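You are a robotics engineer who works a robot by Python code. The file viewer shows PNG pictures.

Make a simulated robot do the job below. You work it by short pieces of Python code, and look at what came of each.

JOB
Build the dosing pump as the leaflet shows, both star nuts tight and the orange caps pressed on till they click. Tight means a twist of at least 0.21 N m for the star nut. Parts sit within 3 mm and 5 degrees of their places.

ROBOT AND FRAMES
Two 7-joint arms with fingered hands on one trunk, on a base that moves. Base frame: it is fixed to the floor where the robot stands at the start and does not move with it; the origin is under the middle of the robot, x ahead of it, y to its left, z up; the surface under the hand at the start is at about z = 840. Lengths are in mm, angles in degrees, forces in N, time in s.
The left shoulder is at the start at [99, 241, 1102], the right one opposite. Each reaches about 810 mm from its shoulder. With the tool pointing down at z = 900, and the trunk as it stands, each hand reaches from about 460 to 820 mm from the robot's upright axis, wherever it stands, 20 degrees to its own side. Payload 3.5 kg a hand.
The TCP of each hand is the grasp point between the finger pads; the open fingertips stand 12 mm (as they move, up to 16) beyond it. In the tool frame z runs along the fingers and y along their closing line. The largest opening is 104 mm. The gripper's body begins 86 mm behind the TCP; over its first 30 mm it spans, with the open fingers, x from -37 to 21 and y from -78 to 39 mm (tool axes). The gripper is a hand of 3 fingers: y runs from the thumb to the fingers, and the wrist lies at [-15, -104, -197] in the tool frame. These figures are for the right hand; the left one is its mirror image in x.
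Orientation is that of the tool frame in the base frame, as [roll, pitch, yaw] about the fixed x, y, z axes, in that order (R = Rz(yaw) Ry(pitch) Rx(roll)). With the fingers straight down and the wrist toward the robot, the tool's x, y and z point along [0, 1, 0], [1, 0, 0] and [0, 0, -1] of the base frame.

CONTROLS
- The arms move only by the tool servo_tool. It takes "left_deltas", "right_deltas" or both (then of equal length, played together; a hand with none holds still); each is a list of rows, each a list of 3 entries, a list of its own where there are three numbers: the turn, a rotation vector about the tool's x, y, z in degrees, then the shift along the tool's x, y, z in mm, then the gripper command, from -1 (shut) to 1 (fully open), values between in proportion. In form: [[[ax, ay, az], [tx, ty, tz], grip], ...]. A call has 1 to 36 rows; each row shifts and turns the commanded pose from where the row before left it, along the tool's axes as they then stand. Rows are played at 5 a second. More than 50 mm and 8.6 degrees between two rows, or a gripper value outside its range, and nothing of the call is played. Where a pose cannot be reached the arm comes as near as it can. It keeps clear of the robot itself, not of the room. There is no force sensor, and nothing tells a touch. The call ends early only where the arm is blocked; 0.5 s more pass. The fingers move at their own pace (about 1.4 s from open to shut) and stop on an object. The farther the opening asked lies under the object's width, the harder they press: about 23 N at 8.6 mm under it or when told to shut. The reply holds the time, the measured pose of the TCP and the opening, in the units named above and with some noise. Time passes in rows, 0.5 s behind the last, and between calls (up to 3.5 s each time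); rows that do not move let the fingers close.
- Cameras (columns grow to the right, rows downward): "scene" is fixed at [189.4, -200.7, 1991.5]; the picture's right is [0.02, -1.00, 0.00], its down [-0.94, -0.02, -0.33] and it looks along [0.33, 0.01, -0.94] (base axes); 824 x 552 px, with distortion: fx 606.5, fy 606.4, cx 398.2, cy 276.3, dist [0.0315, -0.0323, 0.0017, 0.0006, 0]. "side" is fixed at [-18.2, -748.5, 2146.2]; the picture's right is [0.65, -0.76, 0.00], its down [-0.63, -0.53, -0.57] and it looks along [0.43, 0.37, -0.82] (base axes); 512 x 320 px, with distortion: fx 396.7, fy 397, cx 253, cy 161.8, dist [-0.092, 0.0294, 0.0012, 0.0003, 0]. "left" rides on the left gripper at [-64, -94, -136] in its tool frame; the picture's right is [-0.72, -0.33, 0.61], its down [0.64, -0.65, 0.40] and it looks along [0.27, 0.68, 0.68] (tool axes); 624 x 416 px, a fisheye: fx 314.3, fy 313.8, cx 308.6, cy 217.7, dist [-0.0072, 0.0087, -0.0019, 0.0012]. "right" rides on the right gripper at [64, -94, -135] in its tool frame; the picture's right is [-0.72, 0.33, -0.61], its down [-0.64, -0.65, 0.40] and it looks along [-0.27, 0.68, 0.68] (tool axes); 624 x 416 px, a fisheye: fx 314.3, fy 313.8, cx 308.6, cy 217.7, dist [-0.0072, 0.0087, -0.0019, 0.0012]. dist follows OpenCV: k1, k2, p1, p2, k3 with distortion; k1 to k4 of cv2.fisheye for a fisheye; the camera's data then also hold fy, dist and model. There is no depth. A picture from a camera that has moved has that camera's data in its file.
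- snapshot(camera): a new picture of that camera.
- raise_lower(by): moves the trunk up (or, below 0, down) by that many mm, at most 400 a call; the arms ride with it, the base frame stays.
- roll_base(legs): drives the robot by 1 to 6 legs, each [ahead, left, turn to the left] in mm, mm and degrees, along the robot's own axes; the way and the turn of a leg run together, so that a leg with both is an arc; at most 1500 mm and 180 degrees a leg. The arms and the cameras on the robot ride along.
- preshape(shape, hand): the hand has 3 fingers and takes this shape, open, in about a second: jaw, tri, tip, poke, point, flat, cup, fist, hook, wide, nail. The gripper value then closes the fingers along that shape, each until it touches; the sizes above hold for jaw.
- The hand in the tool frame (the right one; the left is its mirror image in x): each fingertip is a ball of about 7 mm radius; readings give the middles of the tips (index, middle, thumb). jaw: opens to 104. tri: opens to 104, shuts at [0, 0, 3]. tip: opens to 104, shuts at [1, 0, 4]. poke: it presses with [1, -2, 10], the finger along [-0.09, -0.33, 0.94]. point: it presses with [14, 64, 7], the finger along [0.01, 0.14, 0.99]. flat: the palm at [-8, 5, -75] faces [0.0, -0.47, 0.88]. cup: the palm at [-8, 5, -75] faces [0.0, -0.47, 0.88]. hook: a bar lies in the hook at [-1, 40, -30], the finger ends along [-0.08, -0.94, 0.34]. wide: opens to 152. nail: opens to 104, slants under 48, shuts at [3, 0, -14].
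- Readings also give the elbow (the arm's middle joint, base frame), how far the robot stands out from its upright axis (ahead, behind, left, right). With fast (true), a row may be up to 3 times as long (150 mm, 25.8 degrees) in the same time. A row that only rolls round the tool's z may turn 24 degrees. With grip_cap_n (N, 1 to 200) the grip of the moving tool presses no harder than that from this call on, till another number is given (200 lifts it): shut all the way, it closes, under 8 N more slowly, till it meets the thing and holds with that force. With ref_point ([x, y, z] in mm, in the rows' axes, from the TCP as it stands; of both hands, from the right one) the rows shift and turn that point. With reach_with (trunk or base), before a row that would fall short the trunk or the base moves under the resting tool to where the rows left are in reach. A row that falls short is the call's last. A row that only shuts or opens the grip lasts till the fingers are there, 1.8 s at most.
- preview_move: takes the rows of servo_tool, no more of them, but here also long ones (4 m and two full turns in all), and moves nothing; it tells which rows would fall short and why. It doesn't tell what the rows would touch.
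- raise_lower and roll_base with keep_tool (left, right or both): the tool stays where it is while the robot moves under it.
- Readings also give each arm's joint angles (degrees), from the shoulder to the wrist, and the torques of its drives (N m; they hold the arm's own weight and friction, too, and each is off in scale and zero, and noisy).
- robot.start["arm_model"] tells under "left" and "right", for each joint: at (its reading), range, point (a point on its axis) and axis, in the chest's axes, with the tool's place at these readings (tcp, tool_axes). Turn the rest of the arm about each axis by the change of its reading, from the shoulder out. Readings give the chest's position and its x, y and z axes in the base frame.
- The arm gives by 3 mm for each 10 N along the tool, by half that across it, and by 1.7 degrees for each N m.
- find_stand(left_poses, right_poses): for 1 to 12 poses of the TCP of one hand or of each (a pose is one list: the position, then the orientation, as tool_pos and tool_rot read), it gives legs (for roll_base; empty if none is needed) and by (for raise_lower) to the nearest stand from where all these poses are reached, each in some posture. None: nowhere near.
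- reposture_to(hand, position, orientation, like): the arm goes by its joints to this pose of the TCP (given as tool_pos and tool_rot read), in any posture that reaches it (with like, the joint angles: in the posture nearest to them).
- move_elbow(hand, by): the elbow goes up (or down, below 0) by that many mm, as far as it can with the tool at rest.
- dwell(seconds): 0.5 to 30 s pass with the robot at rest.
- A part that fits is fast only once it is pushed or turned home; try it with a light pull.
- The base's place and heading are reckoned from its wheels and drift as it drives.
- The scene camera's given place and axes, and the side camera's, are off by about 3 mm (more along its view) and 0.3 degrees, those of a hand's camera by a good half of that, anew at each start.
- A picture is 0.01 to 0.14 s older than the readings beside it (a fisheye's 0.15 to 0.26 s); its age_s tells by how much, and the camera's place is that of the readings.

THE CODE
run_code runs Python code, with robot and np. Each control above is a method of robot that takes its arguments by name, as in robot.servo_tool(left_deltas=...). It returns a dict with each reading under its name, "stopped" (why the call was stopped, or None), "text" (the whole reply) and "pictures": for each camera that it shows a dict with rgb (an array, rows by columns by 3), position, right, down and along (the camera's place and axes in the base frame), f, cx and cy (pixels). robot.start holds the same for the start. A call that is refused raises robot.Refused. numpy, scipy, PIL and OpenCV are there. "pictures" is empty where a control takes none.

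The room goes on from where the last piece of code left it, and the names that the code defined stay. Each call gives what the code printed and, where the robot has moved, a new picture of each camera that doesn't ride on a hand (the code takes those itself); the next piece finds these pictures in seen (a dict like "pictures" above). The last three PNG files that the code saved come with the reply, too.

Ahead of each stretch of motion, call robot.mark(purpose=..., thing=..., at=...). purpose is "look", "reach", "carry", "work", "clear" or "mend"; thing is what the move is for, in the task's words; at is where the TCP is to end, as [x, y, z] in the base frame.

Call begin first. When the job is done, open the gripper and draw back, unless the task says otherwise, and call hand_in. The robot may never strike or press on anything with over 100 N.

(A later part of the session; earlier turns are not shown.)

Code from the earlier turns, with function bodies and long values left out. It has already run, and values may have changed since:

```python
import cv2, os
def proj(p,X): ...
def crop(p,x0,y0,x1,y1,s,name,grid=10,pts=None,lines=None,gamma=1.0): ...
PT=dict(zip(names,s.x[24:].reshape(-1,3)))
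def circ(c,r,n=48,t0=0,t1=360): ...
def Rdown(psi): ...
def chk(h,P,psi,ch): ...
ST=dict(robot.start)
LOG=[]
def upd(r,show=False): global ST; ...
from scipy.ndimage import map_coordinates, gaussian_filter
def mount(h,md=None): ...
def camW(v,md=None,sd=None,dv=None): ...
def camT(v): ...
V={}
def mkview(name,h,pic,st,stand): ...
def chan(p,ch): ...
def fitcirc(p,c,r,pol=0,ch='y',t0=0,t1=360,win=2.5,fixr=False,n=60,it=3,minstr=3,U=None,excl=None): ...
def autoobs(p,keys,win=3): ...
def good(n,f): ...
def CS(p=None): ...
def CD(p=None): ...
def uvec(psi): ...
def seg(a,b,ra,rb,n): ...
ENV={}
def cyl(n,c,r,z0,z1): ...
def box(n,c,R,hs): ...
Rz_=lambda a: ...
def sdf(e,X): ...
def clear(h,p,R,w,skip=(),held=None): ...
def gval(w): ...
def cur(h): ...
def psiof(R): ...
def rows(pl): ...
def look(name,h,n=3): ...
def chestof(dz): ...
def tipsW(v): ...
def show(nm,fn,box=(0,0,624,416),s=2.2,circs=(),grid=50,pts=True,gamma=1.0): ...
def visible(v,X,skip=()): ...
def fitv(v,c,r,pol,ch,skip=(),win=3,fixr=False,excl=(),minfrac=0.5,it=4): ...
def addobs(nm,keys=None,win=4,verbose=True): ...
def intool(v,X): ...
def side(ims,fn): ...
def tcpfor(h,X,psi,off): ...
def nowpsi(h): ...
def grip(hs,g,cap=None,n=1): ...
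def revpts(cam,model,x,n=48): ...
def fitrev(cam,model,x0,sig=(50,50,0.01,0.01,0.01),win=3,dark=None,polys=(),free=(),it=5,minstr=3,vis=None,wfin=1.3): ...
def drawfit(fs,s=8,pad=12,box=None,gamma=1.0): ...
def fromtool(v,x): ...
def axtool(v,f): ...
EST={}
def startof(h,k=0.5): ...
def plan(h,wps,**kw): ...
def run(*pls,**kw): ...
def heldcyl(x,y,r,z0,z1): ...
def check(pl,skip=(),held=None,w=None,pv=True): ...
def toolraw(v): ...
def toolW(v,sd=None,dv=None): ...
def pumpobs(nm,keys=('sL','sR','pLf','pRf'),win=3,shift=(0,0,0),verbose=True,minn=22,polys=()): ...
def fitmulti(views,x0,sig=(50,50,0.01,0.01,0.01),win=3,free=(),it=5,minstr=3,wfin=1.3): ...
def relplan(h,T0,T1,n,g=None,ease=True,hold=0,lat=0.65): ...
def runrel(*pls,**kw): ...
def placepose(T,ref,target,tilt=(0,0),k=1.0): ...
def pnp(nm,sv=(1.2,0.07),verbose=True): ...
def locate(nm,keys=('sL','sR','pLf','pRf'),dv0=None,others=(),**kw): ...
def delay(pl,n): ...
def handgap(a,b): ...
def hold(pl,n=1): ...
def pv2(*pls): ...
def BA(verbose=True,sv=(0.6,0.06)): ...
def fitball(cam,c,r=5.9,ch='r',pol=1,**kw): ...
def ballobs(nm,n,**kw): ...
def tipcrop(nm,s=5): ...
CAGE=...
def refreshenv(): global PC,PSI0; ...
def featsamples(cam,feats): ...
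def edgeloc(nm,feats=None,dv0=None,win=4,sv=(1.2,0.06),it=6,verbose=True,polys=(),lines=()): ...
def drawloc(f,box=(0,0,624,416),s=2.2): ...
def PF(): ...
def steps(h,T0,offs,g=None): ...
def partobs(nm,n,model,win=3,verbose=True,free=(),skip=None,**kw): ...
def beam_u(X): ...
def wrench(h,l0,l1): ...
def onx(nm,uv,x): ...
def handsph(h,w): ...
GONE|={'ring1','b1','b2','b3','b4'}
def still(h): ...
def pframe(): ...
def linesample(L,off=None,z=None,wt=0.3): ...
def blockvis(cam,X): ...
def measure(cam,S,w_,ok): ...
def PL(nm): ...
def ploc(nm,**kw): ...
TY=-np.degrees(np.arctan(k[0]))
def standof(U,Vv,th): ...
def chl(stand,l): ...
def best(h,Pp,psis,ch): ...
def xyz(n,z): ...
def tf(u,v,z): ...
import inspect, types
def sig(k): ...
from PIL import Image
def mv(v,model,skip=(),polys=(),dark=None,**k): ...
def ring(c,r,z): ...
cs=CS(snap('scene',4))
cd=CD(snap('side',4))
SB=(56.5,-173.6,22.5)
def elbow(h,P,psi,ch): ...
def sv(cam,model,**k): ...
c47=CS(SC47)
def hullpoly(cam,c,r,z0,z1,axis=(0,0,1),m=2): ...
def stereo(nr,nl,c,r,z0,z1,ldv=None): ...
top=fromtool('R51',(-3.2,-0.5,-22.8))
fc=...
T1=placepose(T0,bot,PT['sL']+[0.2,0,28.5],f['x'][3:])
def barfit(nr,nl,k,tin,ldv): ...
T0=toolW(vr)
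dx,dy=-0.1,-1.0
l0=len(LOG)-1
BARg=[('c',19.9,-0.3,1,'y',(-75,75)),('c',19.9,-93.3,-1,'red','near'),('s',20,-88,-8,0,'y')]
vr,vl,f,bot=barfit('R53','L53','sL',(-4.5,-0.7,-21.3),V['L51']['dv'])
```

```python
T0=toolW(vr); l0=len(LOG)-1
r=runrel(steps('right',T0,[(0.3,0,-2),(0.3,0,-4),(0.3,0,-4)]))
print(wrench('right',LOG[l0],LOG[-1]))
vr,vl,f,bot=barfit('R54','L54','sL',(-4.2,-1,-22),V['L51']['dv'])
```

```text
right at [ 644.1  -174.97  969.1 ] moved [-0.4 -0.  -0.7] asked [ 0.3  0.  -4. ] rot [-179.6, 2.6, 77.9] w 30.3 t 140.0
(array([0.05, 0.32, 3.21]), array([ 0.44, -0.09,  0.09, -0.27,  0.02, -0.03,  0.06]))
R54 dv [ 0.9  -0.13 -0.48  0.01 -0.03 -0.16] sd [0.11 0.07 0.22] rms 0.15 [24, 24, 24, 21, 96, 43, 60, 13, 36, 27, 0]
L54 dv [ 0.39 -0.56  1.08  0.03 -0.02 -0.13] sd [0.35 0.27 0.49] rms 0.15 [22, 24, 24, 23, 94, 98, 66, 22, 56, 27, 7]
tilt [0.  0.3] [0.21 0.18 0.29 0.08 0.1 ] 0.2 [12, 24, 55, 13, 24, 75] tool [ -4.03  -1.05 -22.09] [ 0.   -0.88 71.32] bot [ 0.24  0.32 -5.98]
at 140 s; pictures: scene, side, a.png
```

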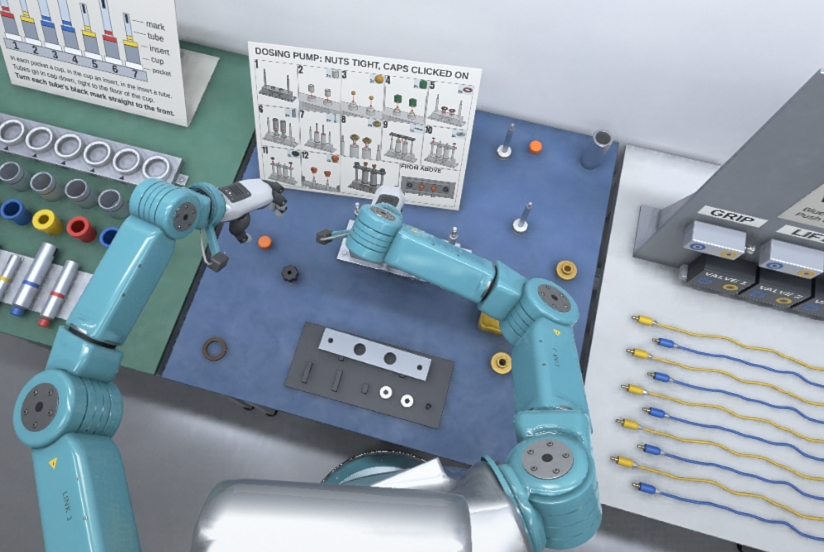

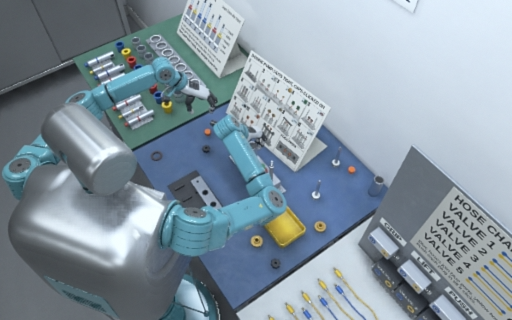

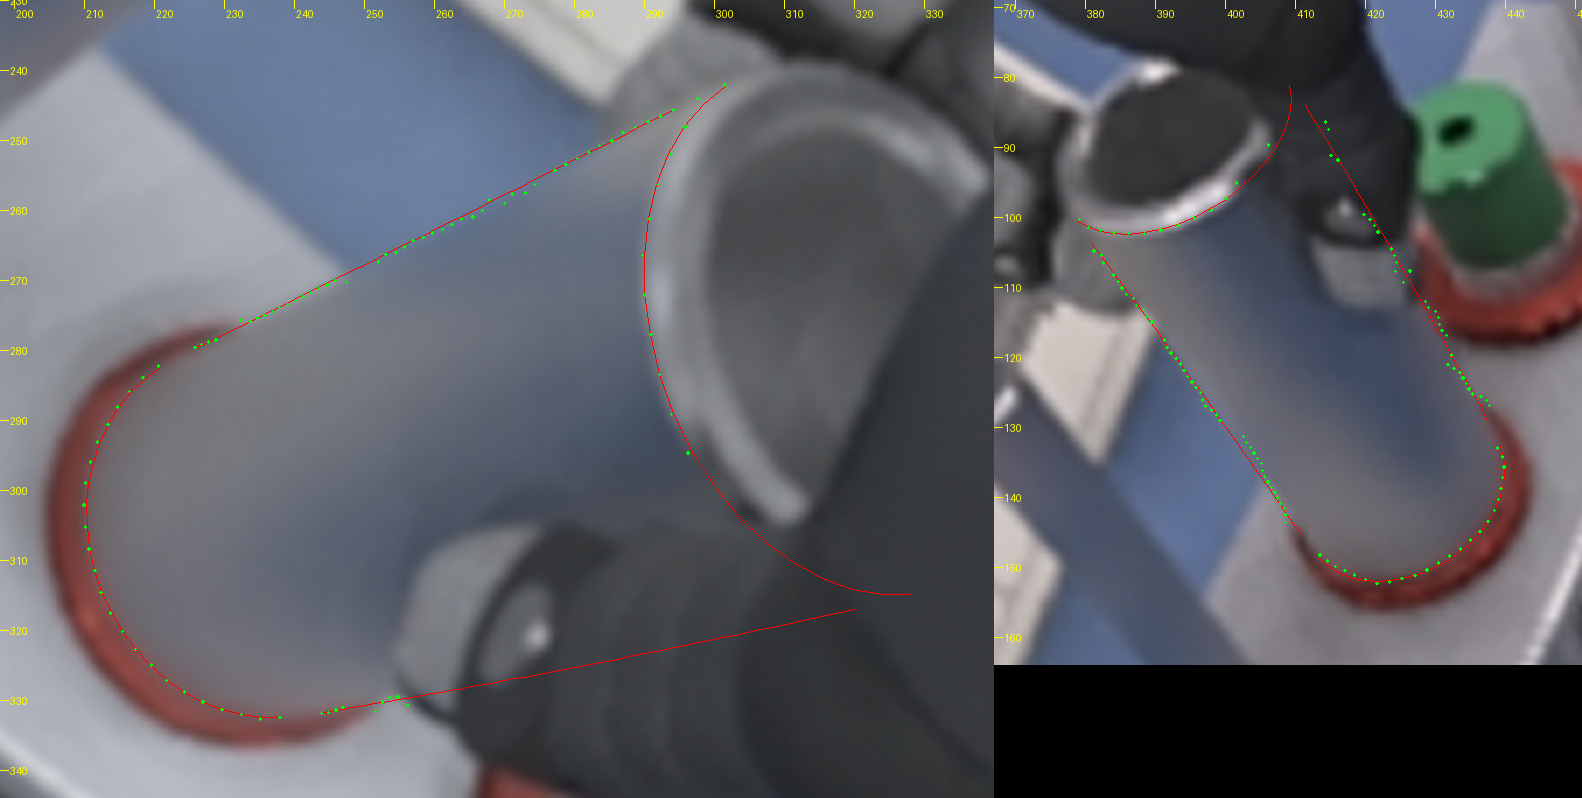

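```python
PT['barL']=np.r_[PT['sL'][:2]+[0.2,0.2],991.0]; cyl('barL',PT['barL'],20,896,991)
robot.mark(purpose="clear",thing="grey barrel",at=[644,-175,1045])
r=grip(['right'],gval(56),n=1)
p0=cur('right')[0]
pl=plan('right',[(p0[0],p0[1],1010,-12),(655,-215,1052,-14),(720,-380,1056,-20),(770,-480,1030,-26)],g=gval(60))
c,ok=check(pl)
if c>3 and ok:
    robot.mark(purpose="reach",thing="second grey barrel",at=[860,-597,912])
    r=run(pl)
    r=upd(robot.raise_lower(by=-125,keep_tool='both')); EST.clear()
    print({k:r[k] for k in r if k not in('text','pictures')})
    look('R55','right'); look('L55','left')
    side([Image.fromarray(V['R55']['pic']['rgb']).resize((936,624)),Image.fromarray(V['L55']['pic']['rgb']).resize((936,624))],'a.png')
```

```text
right w 54.3 [[5.4, 34.8, 4.4], [-11.5, 34.9, 3.8], [0.8, -36.4, 3.9]] [ 646.5  -175.37  965.4 ] [-179.5, 2.6, 77.9] t 141.4
right 14 rows; clearance [(5.9, 'barL', 1.7, 20), (28.4, 'pRst', 6.7, 20), (31.7, 'sLseat', 0.0, 20), (38.0, 'pLst', 0.0, 9)] every row is in reach
right at [ 767.82 -482.64 1028.9 ] err [-2.18 -2.64 -1.1 ] rot [-179.9, -0.2, 63.7] w 60.4 t 144.9
{'stopped': None, 'time': 147.4, 'left_tool_pos': [602.2, 33.2, 1060.0], 'left_tool_rot': [-179.9, -0.3, 48.5], 'left_width': 53.2, 'left_shape': 'jaw', 'left_fingertips': [[-5.7, 33.3, 4.2], [10.3, 33.8, 3.3], [-0.3, -34.9, 3.3]], 'left_joint angles': [99.9, 11.8, -65.9, 69.7, 85.8, -75.8, -8.0], 'left_joint torques': [15.81, -0.7, 3.55, 0.54, 0.37, 0.87, 0.06], 'left_elbow': [303.9, 230.9, 1155.5], 'right_tool_pos': [767.2, -482.5, 1032.1], 'right_tool_rot': [-180.0, -0.2, 63.6], 'right_width': 60.4, 'right_shape': 'jaw', 'right_fingertips': [[6.5, 36.7, 3.9], [-10.8, 36.0, 4.1], [0.2, -36.8, 3.1]], 'right_joint angles': [66.3, 64.2, -24.8, 87.5, 40.4,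 -99.3, 47.4], 'right_joint torques': [9.73, 4.95, 3.83, 1.44, -0.41, 0.28, 0.03], 'right_elbow': [450.9, -555.9, 1087.3], 'trunk travel left (down, up)': [-244.0, 510.0], 'robot x, y, heading': [56.5, -173.6, 22.5], 'stands out': [632.0, 240.0, 352.0, 626.0], 'chest position': [114.8, -147.9, 1149.2], 'chest axes': [[0.908, 0.3799, -0.1767], [-0.386, 0.9225, 0.0], [0.163, 0.0682, 0.9843]]}
at 147 s; pictures: scene, side, a.png
```

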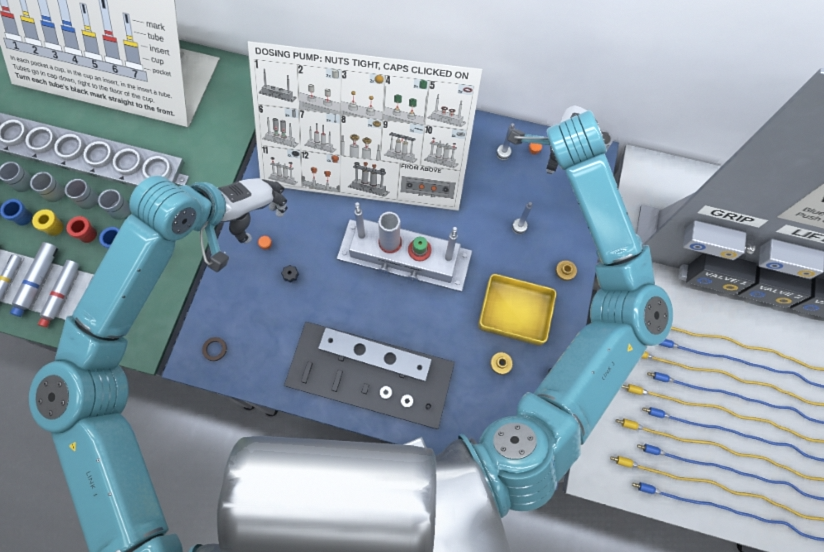

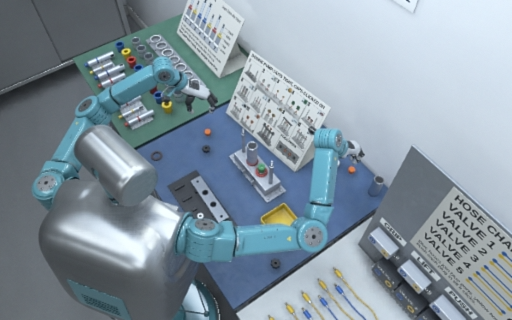

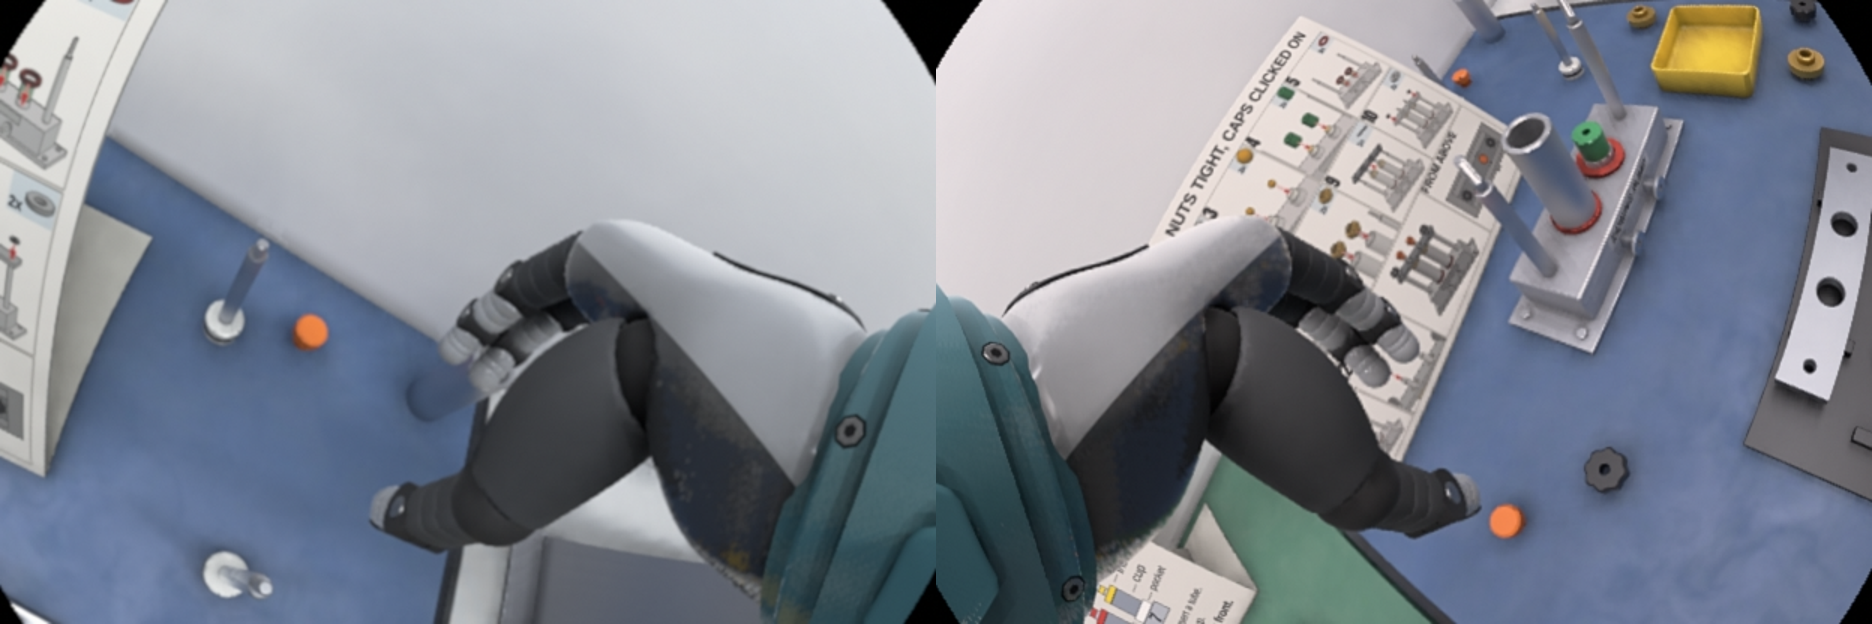

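```python
ploc('L55',dv0=V['L51']['dv'])
BART=[('c',20,0,1,'y','all'),('c',14.7,0,-1,'y','all')]
V['R55']['dv']=np.array([0.8,-0.3,0,0,0,-0.05])
f=fitmulti([sv(c47,BART[1:]),sv(cs,BART[1:]),sv(cd,BART),mv(V['R55'],[('c',20,-93.5,0,'y','near')],('bar2',),minstr=1)],np.r_[PT['bar2'][:2],935.3,0,0],sig=(3,3,.3,.01,.01),win=3)
print(f['x'],f['sd'],f['rms'],f['n']); side([drawfit(p,s=10) for p in f['per']],'a.png')
PT['bar2']=f['x'][:3].copy(); cyl('bar2',PT['bar2'],20,842,935.5)
ps=-28; xy=tcpfor('right',PT['bar2']-np.array([0.8,-0.3,0]),ps,(-1.8,-0.7))
pl=plan('right',[(xy[0]-14,xy[1]+18,985,ps),(xy[0],xy[1],955,ps),(xy[0],xy[1],912,ps)],slow=(30,14))
c,ok=check(pl)
```

```text
L55 dv [ 0.99  1.13  0.26  0.04 -0.03 -0.11] sd [0.36 0.28 0.51] rms 0.2 [24, 24, 24, 18, 90, 82, 66, 26, 56, 27, 7]
[ 859.88 -599.57  935.34   -0.     -0.  ] [0.2  0.13 0.25 0.01 0.01] 0.15 [48, 48, 26, 48, 19]
right 10 rows; clearance [(-4.9, 'wall', 7.0, 15), (10.2, 'bar2', 7.7, 20), (58.7, 'table', 10.0, 20), (73.5, 'p2', 0.0, 20)] every row is in reach
at 147 s; pictures: scene, side, a.png
```

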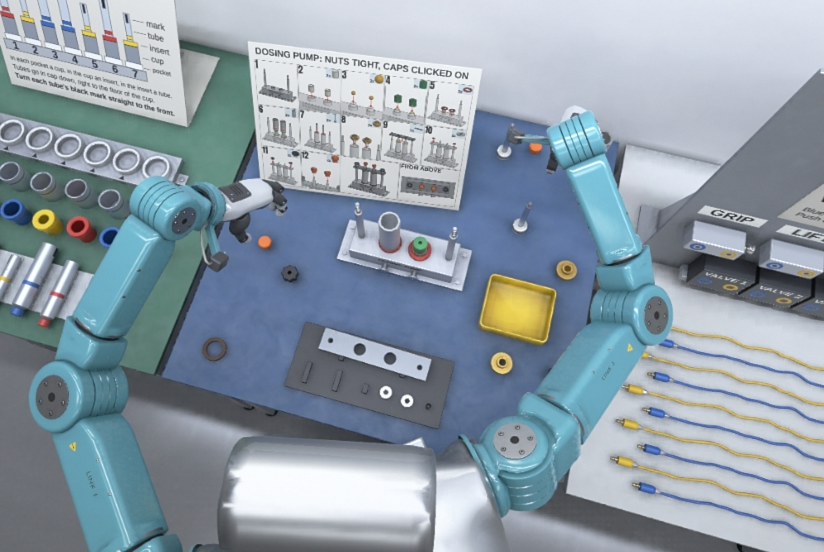

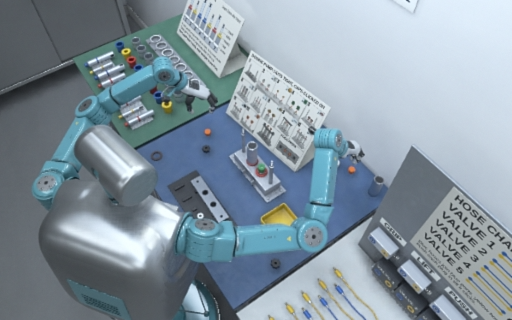

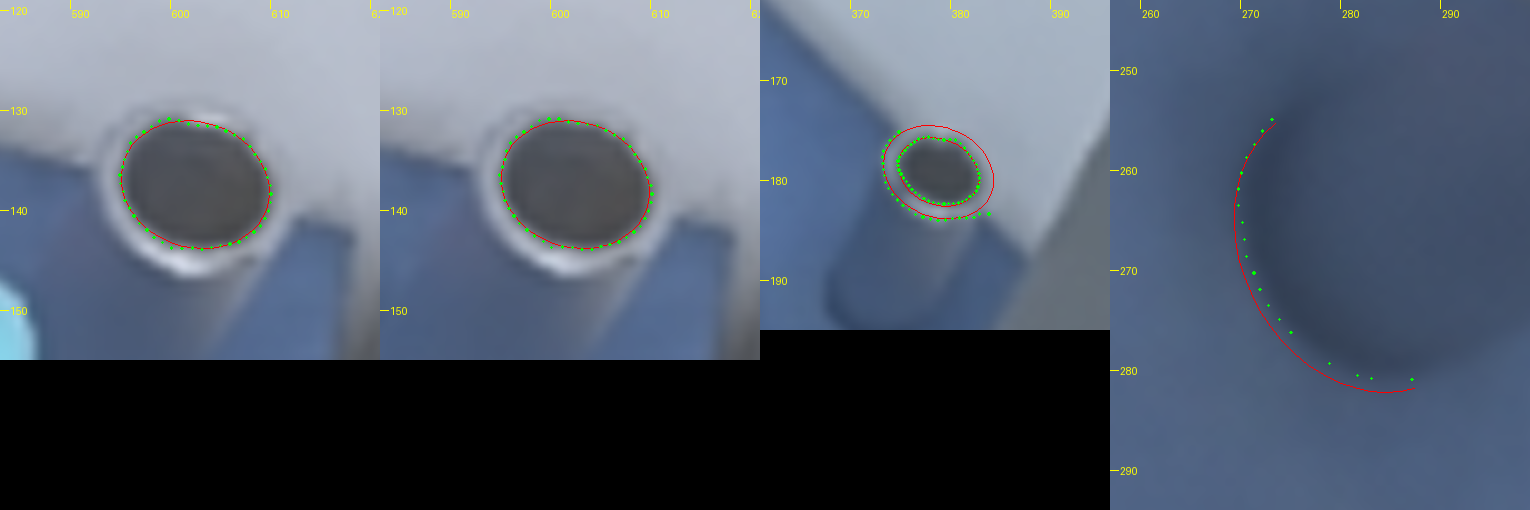

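```python
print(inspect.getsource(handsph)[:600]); print(ENV['wall'],ENV['wall'][1]@uvec(TY))
def edgepts(cam,u0,vs,z=841.7,ch='r',win=4):
    out=[]
    C=chan(cam,ch)
    for v_ in vs:
        us=np.arange(u0-25,u0+25,0.25); X=np.array([tf(u,v_,z) for u in us]); q=proj(cam,X)
        pr=map_coordinates(C,[q[:,1],q[:,0]],order=1); g=gaussian_filter(pr,4,order=1); out.append(us[np.argmax(g)])
    return np.round(out,1)
print(PT['bar2']@uvec(TY),PT['bar2']@uvec(TY+90))
print(edgepts(c47,1050,[-400,-395,-330,-320,-190,-150,-130]),edgepts(cd,1050,[-400,-330,-320,-280,-250]),edgepts(camW(V['R55']),1050,[-300,-250,-200,-150]),edgepts(camW(V['R50']),1050,[-300,-250,-200,-150]))
for w in (48,52,56):
    print(w,[(ps,clear('right',np.r_[tcpfor('right',PT['bar2'],ps,(-1.8,-0.7)),912],Rdown(ps),w,('bar2','table'))[0],chk('right',(860,-598,912),ps,chl(SB,45))) for ps in(-28,-40,-50,-60)])
crop(c47,560,100,700,200,9,'a.png',grid=20)
```

```text
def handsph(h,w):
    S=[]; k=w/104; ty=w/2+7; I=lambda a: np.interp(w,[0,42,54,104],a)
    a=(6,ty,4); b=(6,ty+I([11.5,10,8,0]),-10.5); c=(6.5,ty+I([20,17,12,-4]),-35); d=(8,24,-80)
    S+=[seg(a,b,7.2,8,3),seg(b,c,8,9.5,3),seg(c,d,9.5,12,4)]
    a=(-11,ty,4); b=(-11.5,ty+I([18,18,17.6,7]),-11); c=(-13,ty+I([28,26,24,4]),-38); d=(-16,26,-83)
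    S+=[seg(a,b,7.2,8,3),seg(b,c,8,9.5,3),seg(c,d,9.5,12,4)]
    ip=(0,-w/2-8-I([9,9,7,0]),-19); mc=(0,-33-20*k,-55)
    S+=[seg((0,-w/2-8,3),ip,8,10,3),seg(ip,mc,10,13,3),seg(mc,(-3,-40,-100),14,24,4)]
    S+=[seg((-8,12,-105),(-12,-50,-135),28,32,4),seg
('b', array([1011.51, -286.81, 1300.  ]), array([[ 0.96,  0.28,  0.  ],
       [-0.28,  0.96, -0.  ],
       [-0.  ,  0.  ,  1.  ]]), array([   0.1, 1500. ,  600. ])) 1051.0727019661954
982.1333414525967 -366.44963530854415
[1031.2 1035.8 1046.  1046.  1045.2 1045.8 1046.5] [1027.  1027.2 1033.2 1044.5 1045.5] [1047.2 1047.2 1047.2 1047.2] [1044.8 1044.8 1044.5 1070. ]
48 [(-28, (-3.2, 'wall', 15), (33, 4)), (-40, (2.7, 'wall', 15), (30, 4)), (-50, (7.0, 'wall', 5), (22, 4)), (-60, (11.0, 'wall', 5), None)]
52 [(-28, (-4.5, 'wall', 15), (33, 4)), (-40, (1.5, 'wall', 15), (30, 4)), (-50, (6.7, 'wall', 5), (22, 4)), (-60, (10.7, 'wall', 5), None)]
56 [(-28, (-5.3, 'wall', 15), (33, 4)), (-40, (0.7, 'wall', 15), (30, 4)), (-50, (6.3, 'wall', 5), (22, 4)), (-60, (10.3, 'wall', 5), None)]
at 147 s; pictures: a.png
```

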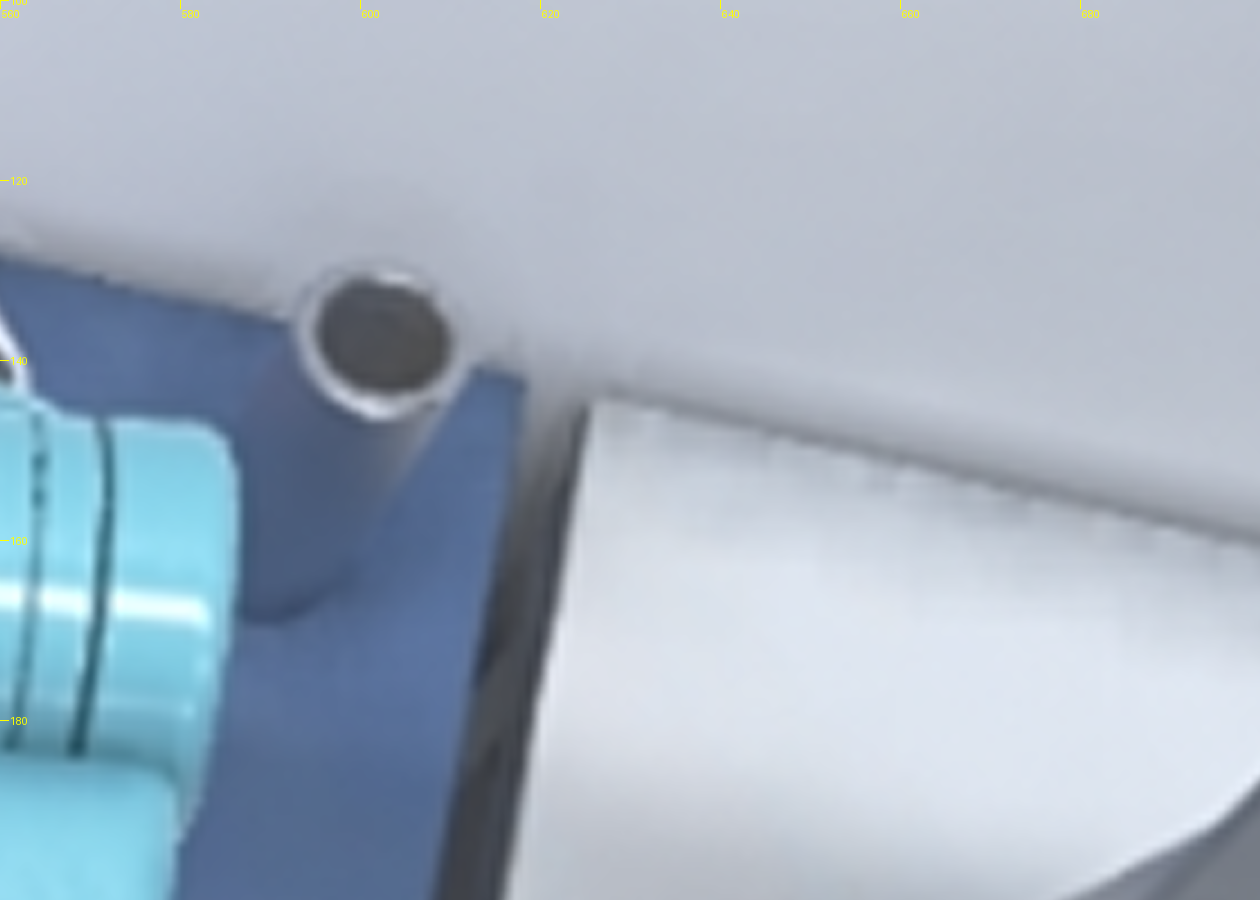

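```python
L=[proj(cd,np.array([tf(u,v_,0) for v_ in np.linspace(600,3000,20)])) for u in (1046,1146)]
L+=[proj(cd,np.array([tf(1046,v_,841.7) for v_ in np.linspace(-400,1300,20)]))]
crop(cd,0,0,260,110,6,'a.png',grid=20,lines=L,gamma=0.8)
crop(cd,0,0,260,110,6,'b.png',grid=20,gamma=0.8)
```

```text
at 147 s; pictures: a.png, b.png
```

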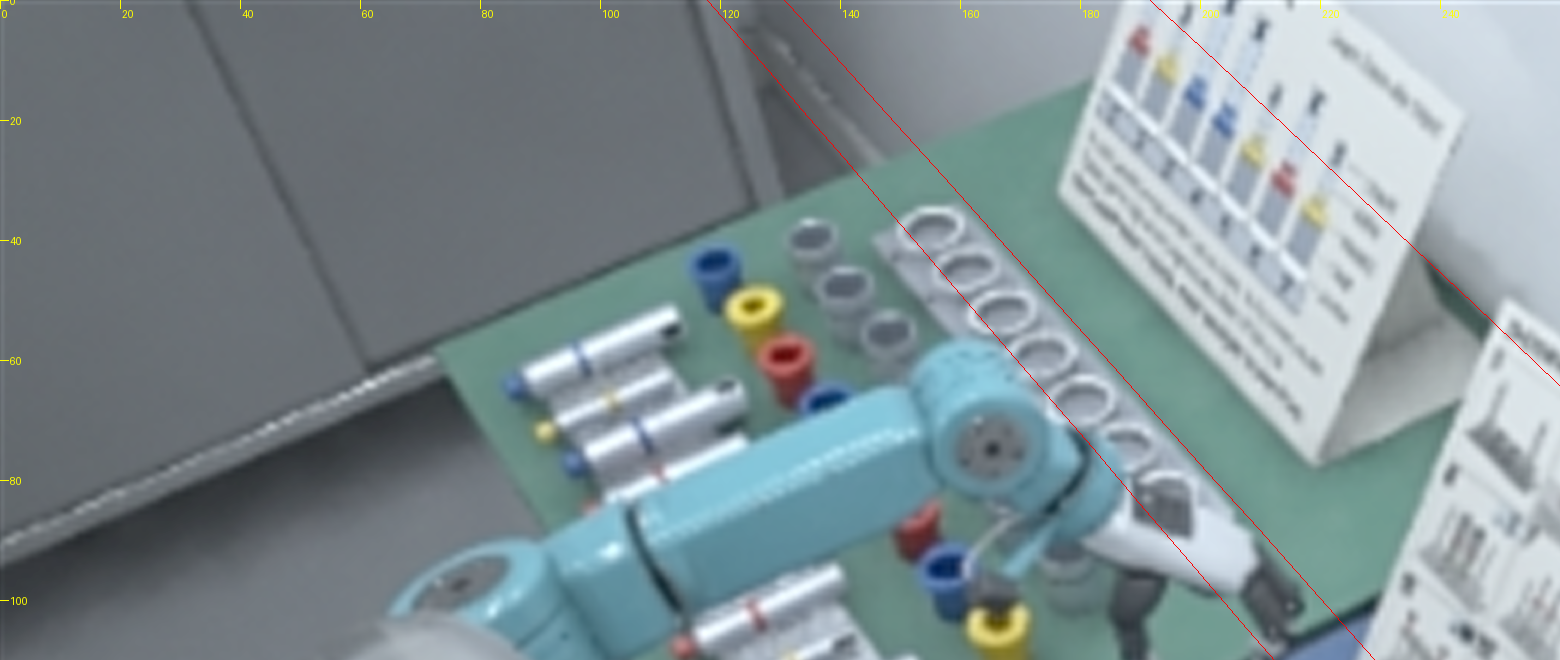

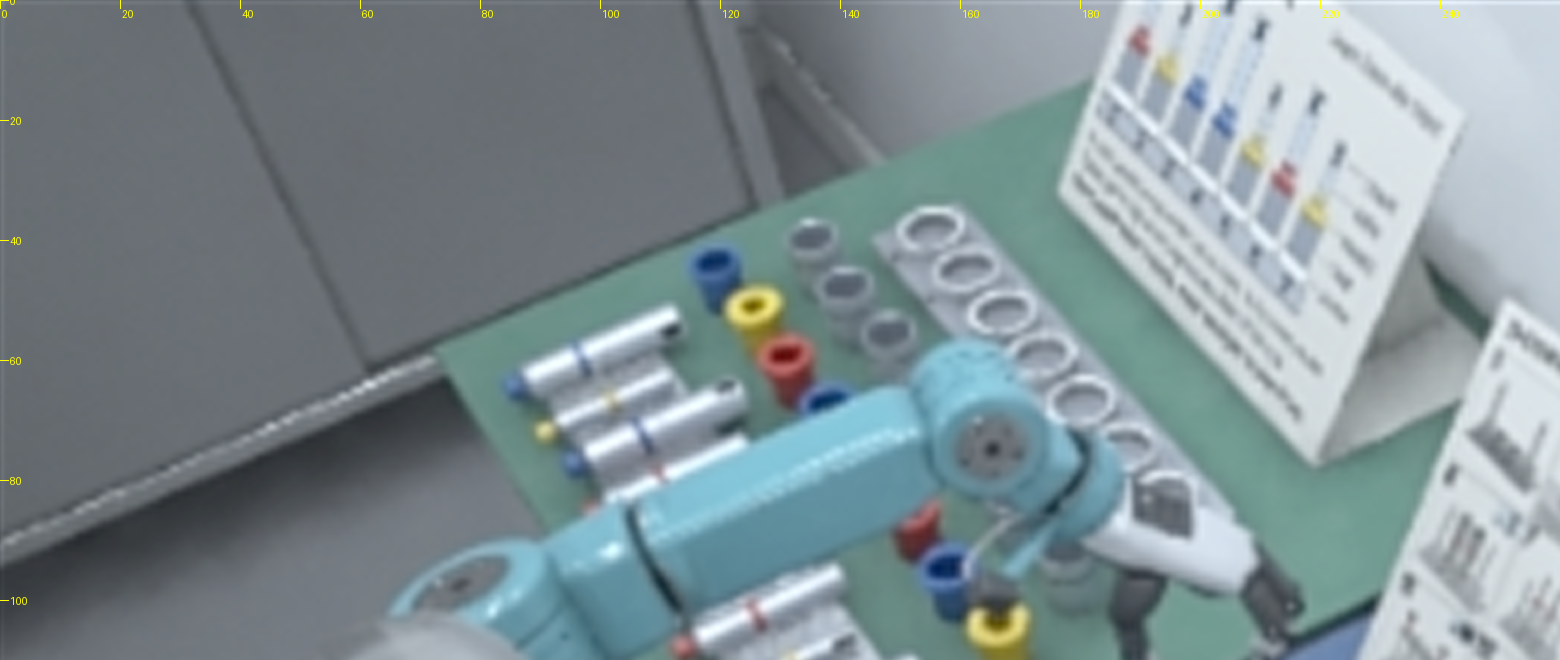

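```python
box('wall',tf(1046+50,0,1300),Rz_(TY),(50,1500,600))
for w in (52,56):
    print(w,[(ps,clear('right',np.r_[tcpfor('right',PT['bar2'],ps,(-1.8,-0.7)),912],Rdown(ps),w,('bar2','table'))[0]) for ps in(-28,-35,-40,-45)])
ps=-42; xy=tcpfor('right',PT['bar2']-np.array([0.8,-0.3,0]),ps,(-1.8,-0.7))
pl=plan('right',[(xy[0]-16,xy[1]+18,985,ps+2),(xy[0],xy[1],955,ps),(xy[0],xy[1],912,ps)],slow=(30,14),g=gval(54),gspan=(0.1,0.5))
c,ok=check(pl)
if c>4 and ok:
    robot.mark(purpose="reach",thing="second grey barrel",at=[float(xy[0]),float(xy[1]),912])
    r=run(hold(pl,1))
    look('R56','right'); v=V['R56']
    BAR=[('c',20,0,1,'y','all'),('c',20,-93.5,0,'y','near'),('s',20,-88,-8,0,'r')]
    f=fitmulti([mv(v,BAR,('bar2',),minstr=1)],np.r_[PT['bar2'],0,0],sig=(3,3,.5,.01,.01),win=4)
    print(f['x'],f['ex'],f['sd'],f['rms'],f['n'],intool(v,f['x'][:3]))
    side([drawfit(f['per'][0],s=6,gamma=0.8),Image.fromarray(v['pic']['rgb']).resize((936,624))],'a.png')
```

```text
52 [(-28, (0.6, 'wall', 15)), (-35, (4.0, 'wall', 15)), (-40, (6.9, 'wall', 15)), (-45, (10.1, 'wall', 5))]
56 [(-28, (-0.3, 'wall', 15)), (-35, (3.2, 'wall', 15)), (-40, (6.1, 'wall', 15)), (-45, (9.4, 'wall', 15))]
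right 10 rows; clearance [(7.1, 'bar2', 7.7, 20), (8.4, 'wall', 7.0, 15), (58.7, 'table', 10.0, 20), (73.5, 'p2', 0.0, 20)] every row is in reach
right at [ 861.93 -598.65  912.  ] err [ 1.13 -0.25  0.  ] rot [-179.9, -0.1, 48.2] w 53.7 t 149.9
[ 861.08 -599.44  934.34   -0.     -0.  ] [] [0.09 0.19 0.3  0.01 0.01] 0.29 [18, 22, 44] [ -1.85  -0.06 -22.65]
at 150 s; pictures: scene, side, a.png
```

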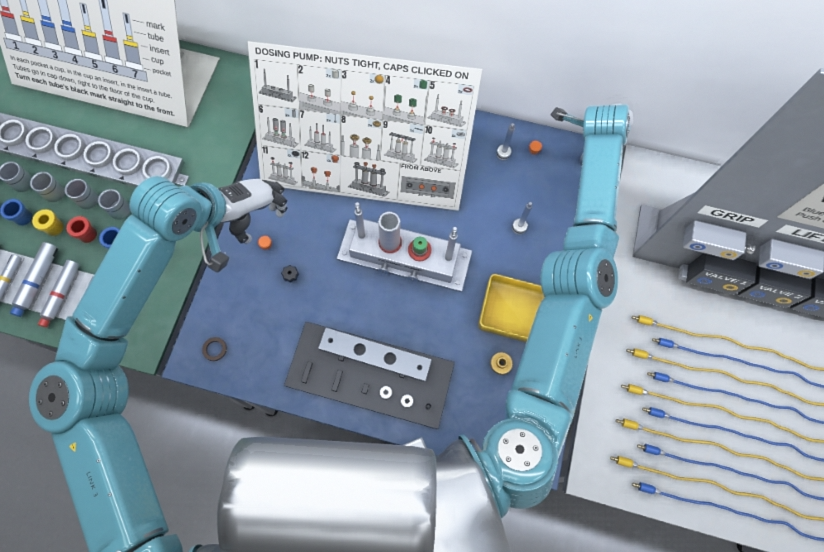

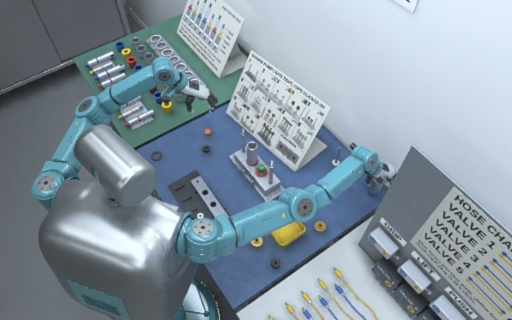

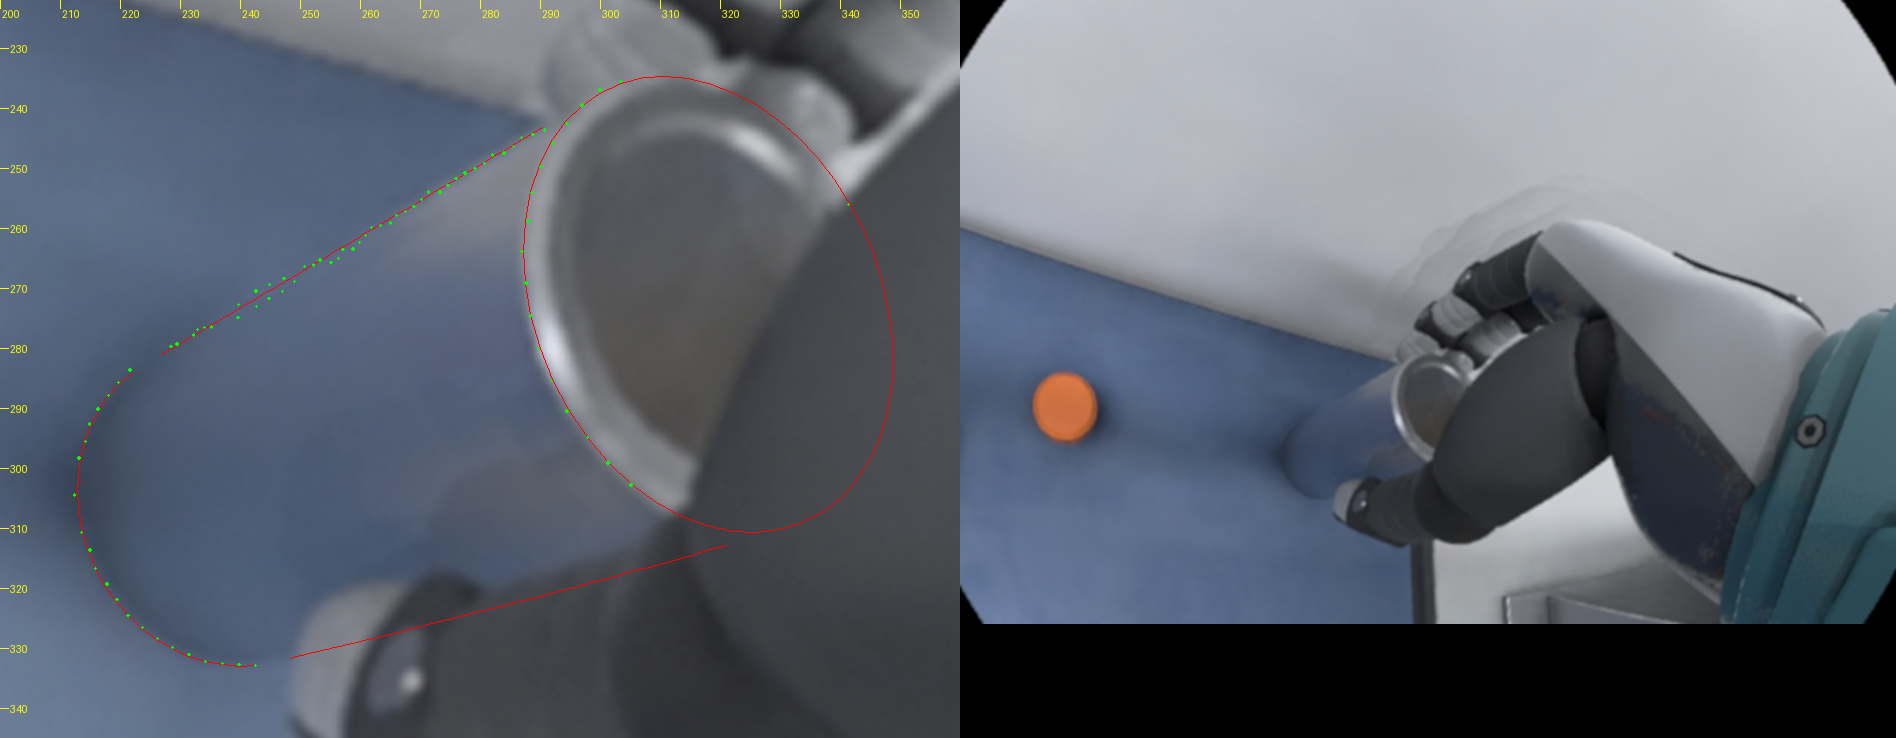

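```python
r=grip(['right'],-1,cap=9,n=3)
GONE.add('bar2'); ENV.pop('bar2',None)
HB=heldcyl(-2,-0.5,20,-23,71)
ps=-12; xy=tcpfor('right',PT['sR']+np.array([-0.6,1.0,0]),ps,(-1.0,-0.5)); p0=startof('right')[0]
pl=plan('right',[(p0[0]-3,p0[1]+3,945,-41),(790,-490,1025,-30),(712,-335,1048,-18),(xy[0]+10,xy[1]-6,1036,ps),(xy[0],xy[1],1013,ps)],vmax=38)
c,ok=check(pl,held=HB,w=34,skip=('table',))
if c>8 and ok and 28<ST['right_width']<41:
    robot.mark(purpose="carry",thing="second grey barrel",at=[float(xy[0]),float(xy[1]),968])
    r=run(hold(pl,2))
    BARg=[('c',19.9,-0.3,1,'y',(-75,75)),('c',19.9,-93.3,0,'g','near'),('s',20,-88,-8,0,'y')]
    vr,vl,f,bot=barfit('R57','L57','sR',(-2.5,-0.5,-22),V['L55']['dv'])
```

```text
right w 31.0 [[6.4, 23.2, 4.0], [-10.7, 21.7, 4.4], [0.0, -25.9, 2.9]] [ 861.83 -598.15  912.2 ] [-179.9, 0.0, 48.2] t 151.9
right 18 rows; clearance [(13.4, 'wall', 0.0, 5), (13.5, 'sRseat', 18.0, 62), (20.4, 'barL', 18.0, 45), (25.2, 'pRs', 14.7, 82)] every row is in reach
right at [ 628.16 -234.78 1009.4 ] err [-0.27 -0.64 -3.6 ] rot [179.9, -0.1, 77.8] w 31.3 t 156.0
R57 dv [ 1.22 -0.14 -0.03  0.04 -0.03 -0.12] sd [0.14 0.12 0.23] rms 0.15 [24, 24, 24, 20, 79, 19, 66, 20, 56, 27, 20]
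L57 dv [ 0.02 -0.63  1.02  0.01 -0.03 -0.09] sd [0.36 0.28 0.51] rms 0.15 [22, 22, 24, 23, 95, 81, 66, 19, 56, 27, 7]
tilt [ 0.5  -0.92] [0.15 0.12 0.21 0.08 0.1 ] 0.26 [12, 14, 55, 16, 18, 80] tool [ -1.98  -0.35 -22.44] [-1.27  0.76 71.05] bot [ 2.03  0.14 35.24]
at 156 s; pictures: scene, side, a.png
```

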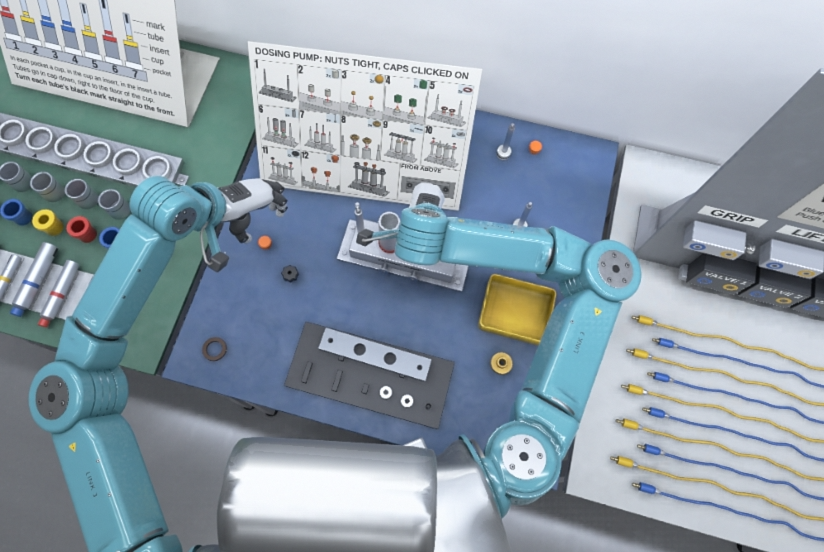

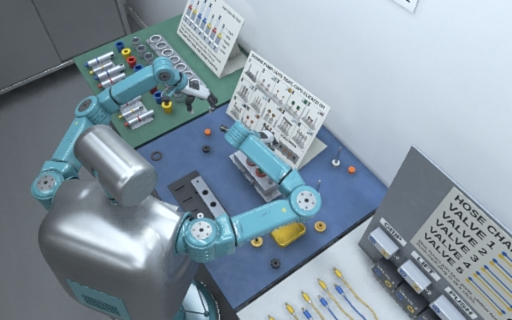

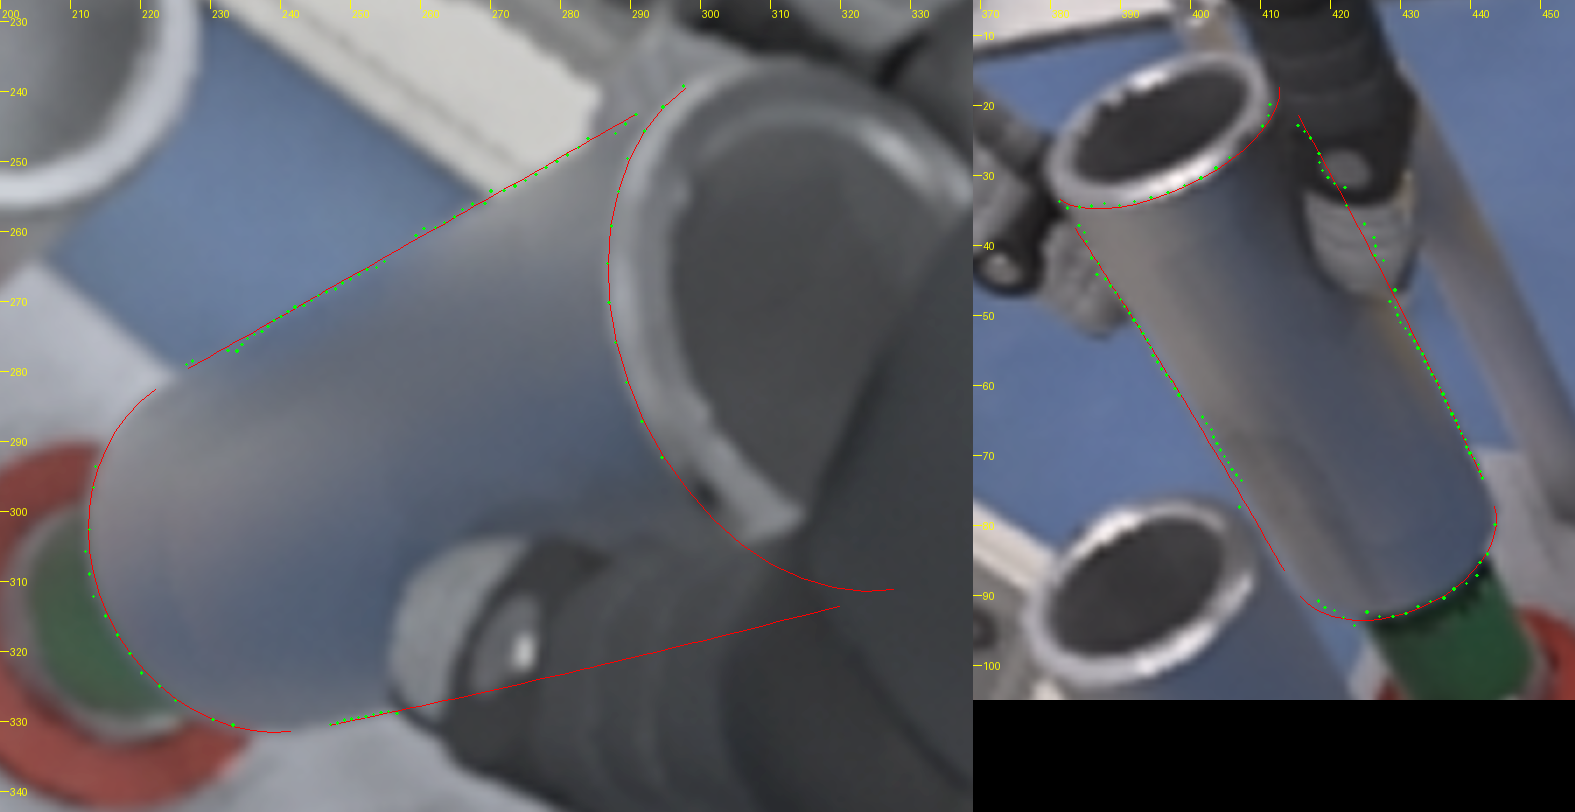

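```python
T0=toolW(vr); T1=placepose(T0,bot,PT['sR']+[0.6,0.2,28.3],f['x'][3:])
print(T1[0]-T0[0])
r=runrel(relplan('right',T0,T1,3,hold=2,lat=0.8))
vr,vl,f,bot=barfit('R58','L58','sR',(-2,-0.4,-22.4),V['L57']['dv'])
```

```text
[-0.29  0.69 -6.95]
right at [ 629.76 -233.88 1003.4 ] moved [ 1.6  0.9 -6. ] asked [-0.29  0.69 -6.95] rot [-179.3, 0.8, 77.8] w 31.3 t 157.2
R58 dv [ 0.73 -0.   -0.73  0.01 -0.02 -0.07] sd [0.14 0.11 0.2 ] rms 0.15 [24, 24, 24, 16, 84, 11, 66, 18, 56, 27, 20]
L58 dv [ 0.48 -0.41  0.28  0.03 -0.02 -0.07] sd [0.36 0.28 0.52] rms 0.15 [24, 24, 24, 23, 92, 72, 66, 18, 56, 27, 7]
tilt [-0.22  0.26] [0.17 0.13 0.2  0.09 0.12] 0.3 [12, 15, 54, 15, 21, 76] tool [ -1.93  -0.   -22.28] [-1.16  0.75 71.21] bot [ 0.84  0.44 28.48]
at 157 s; pictures: scene, side, a.png
```

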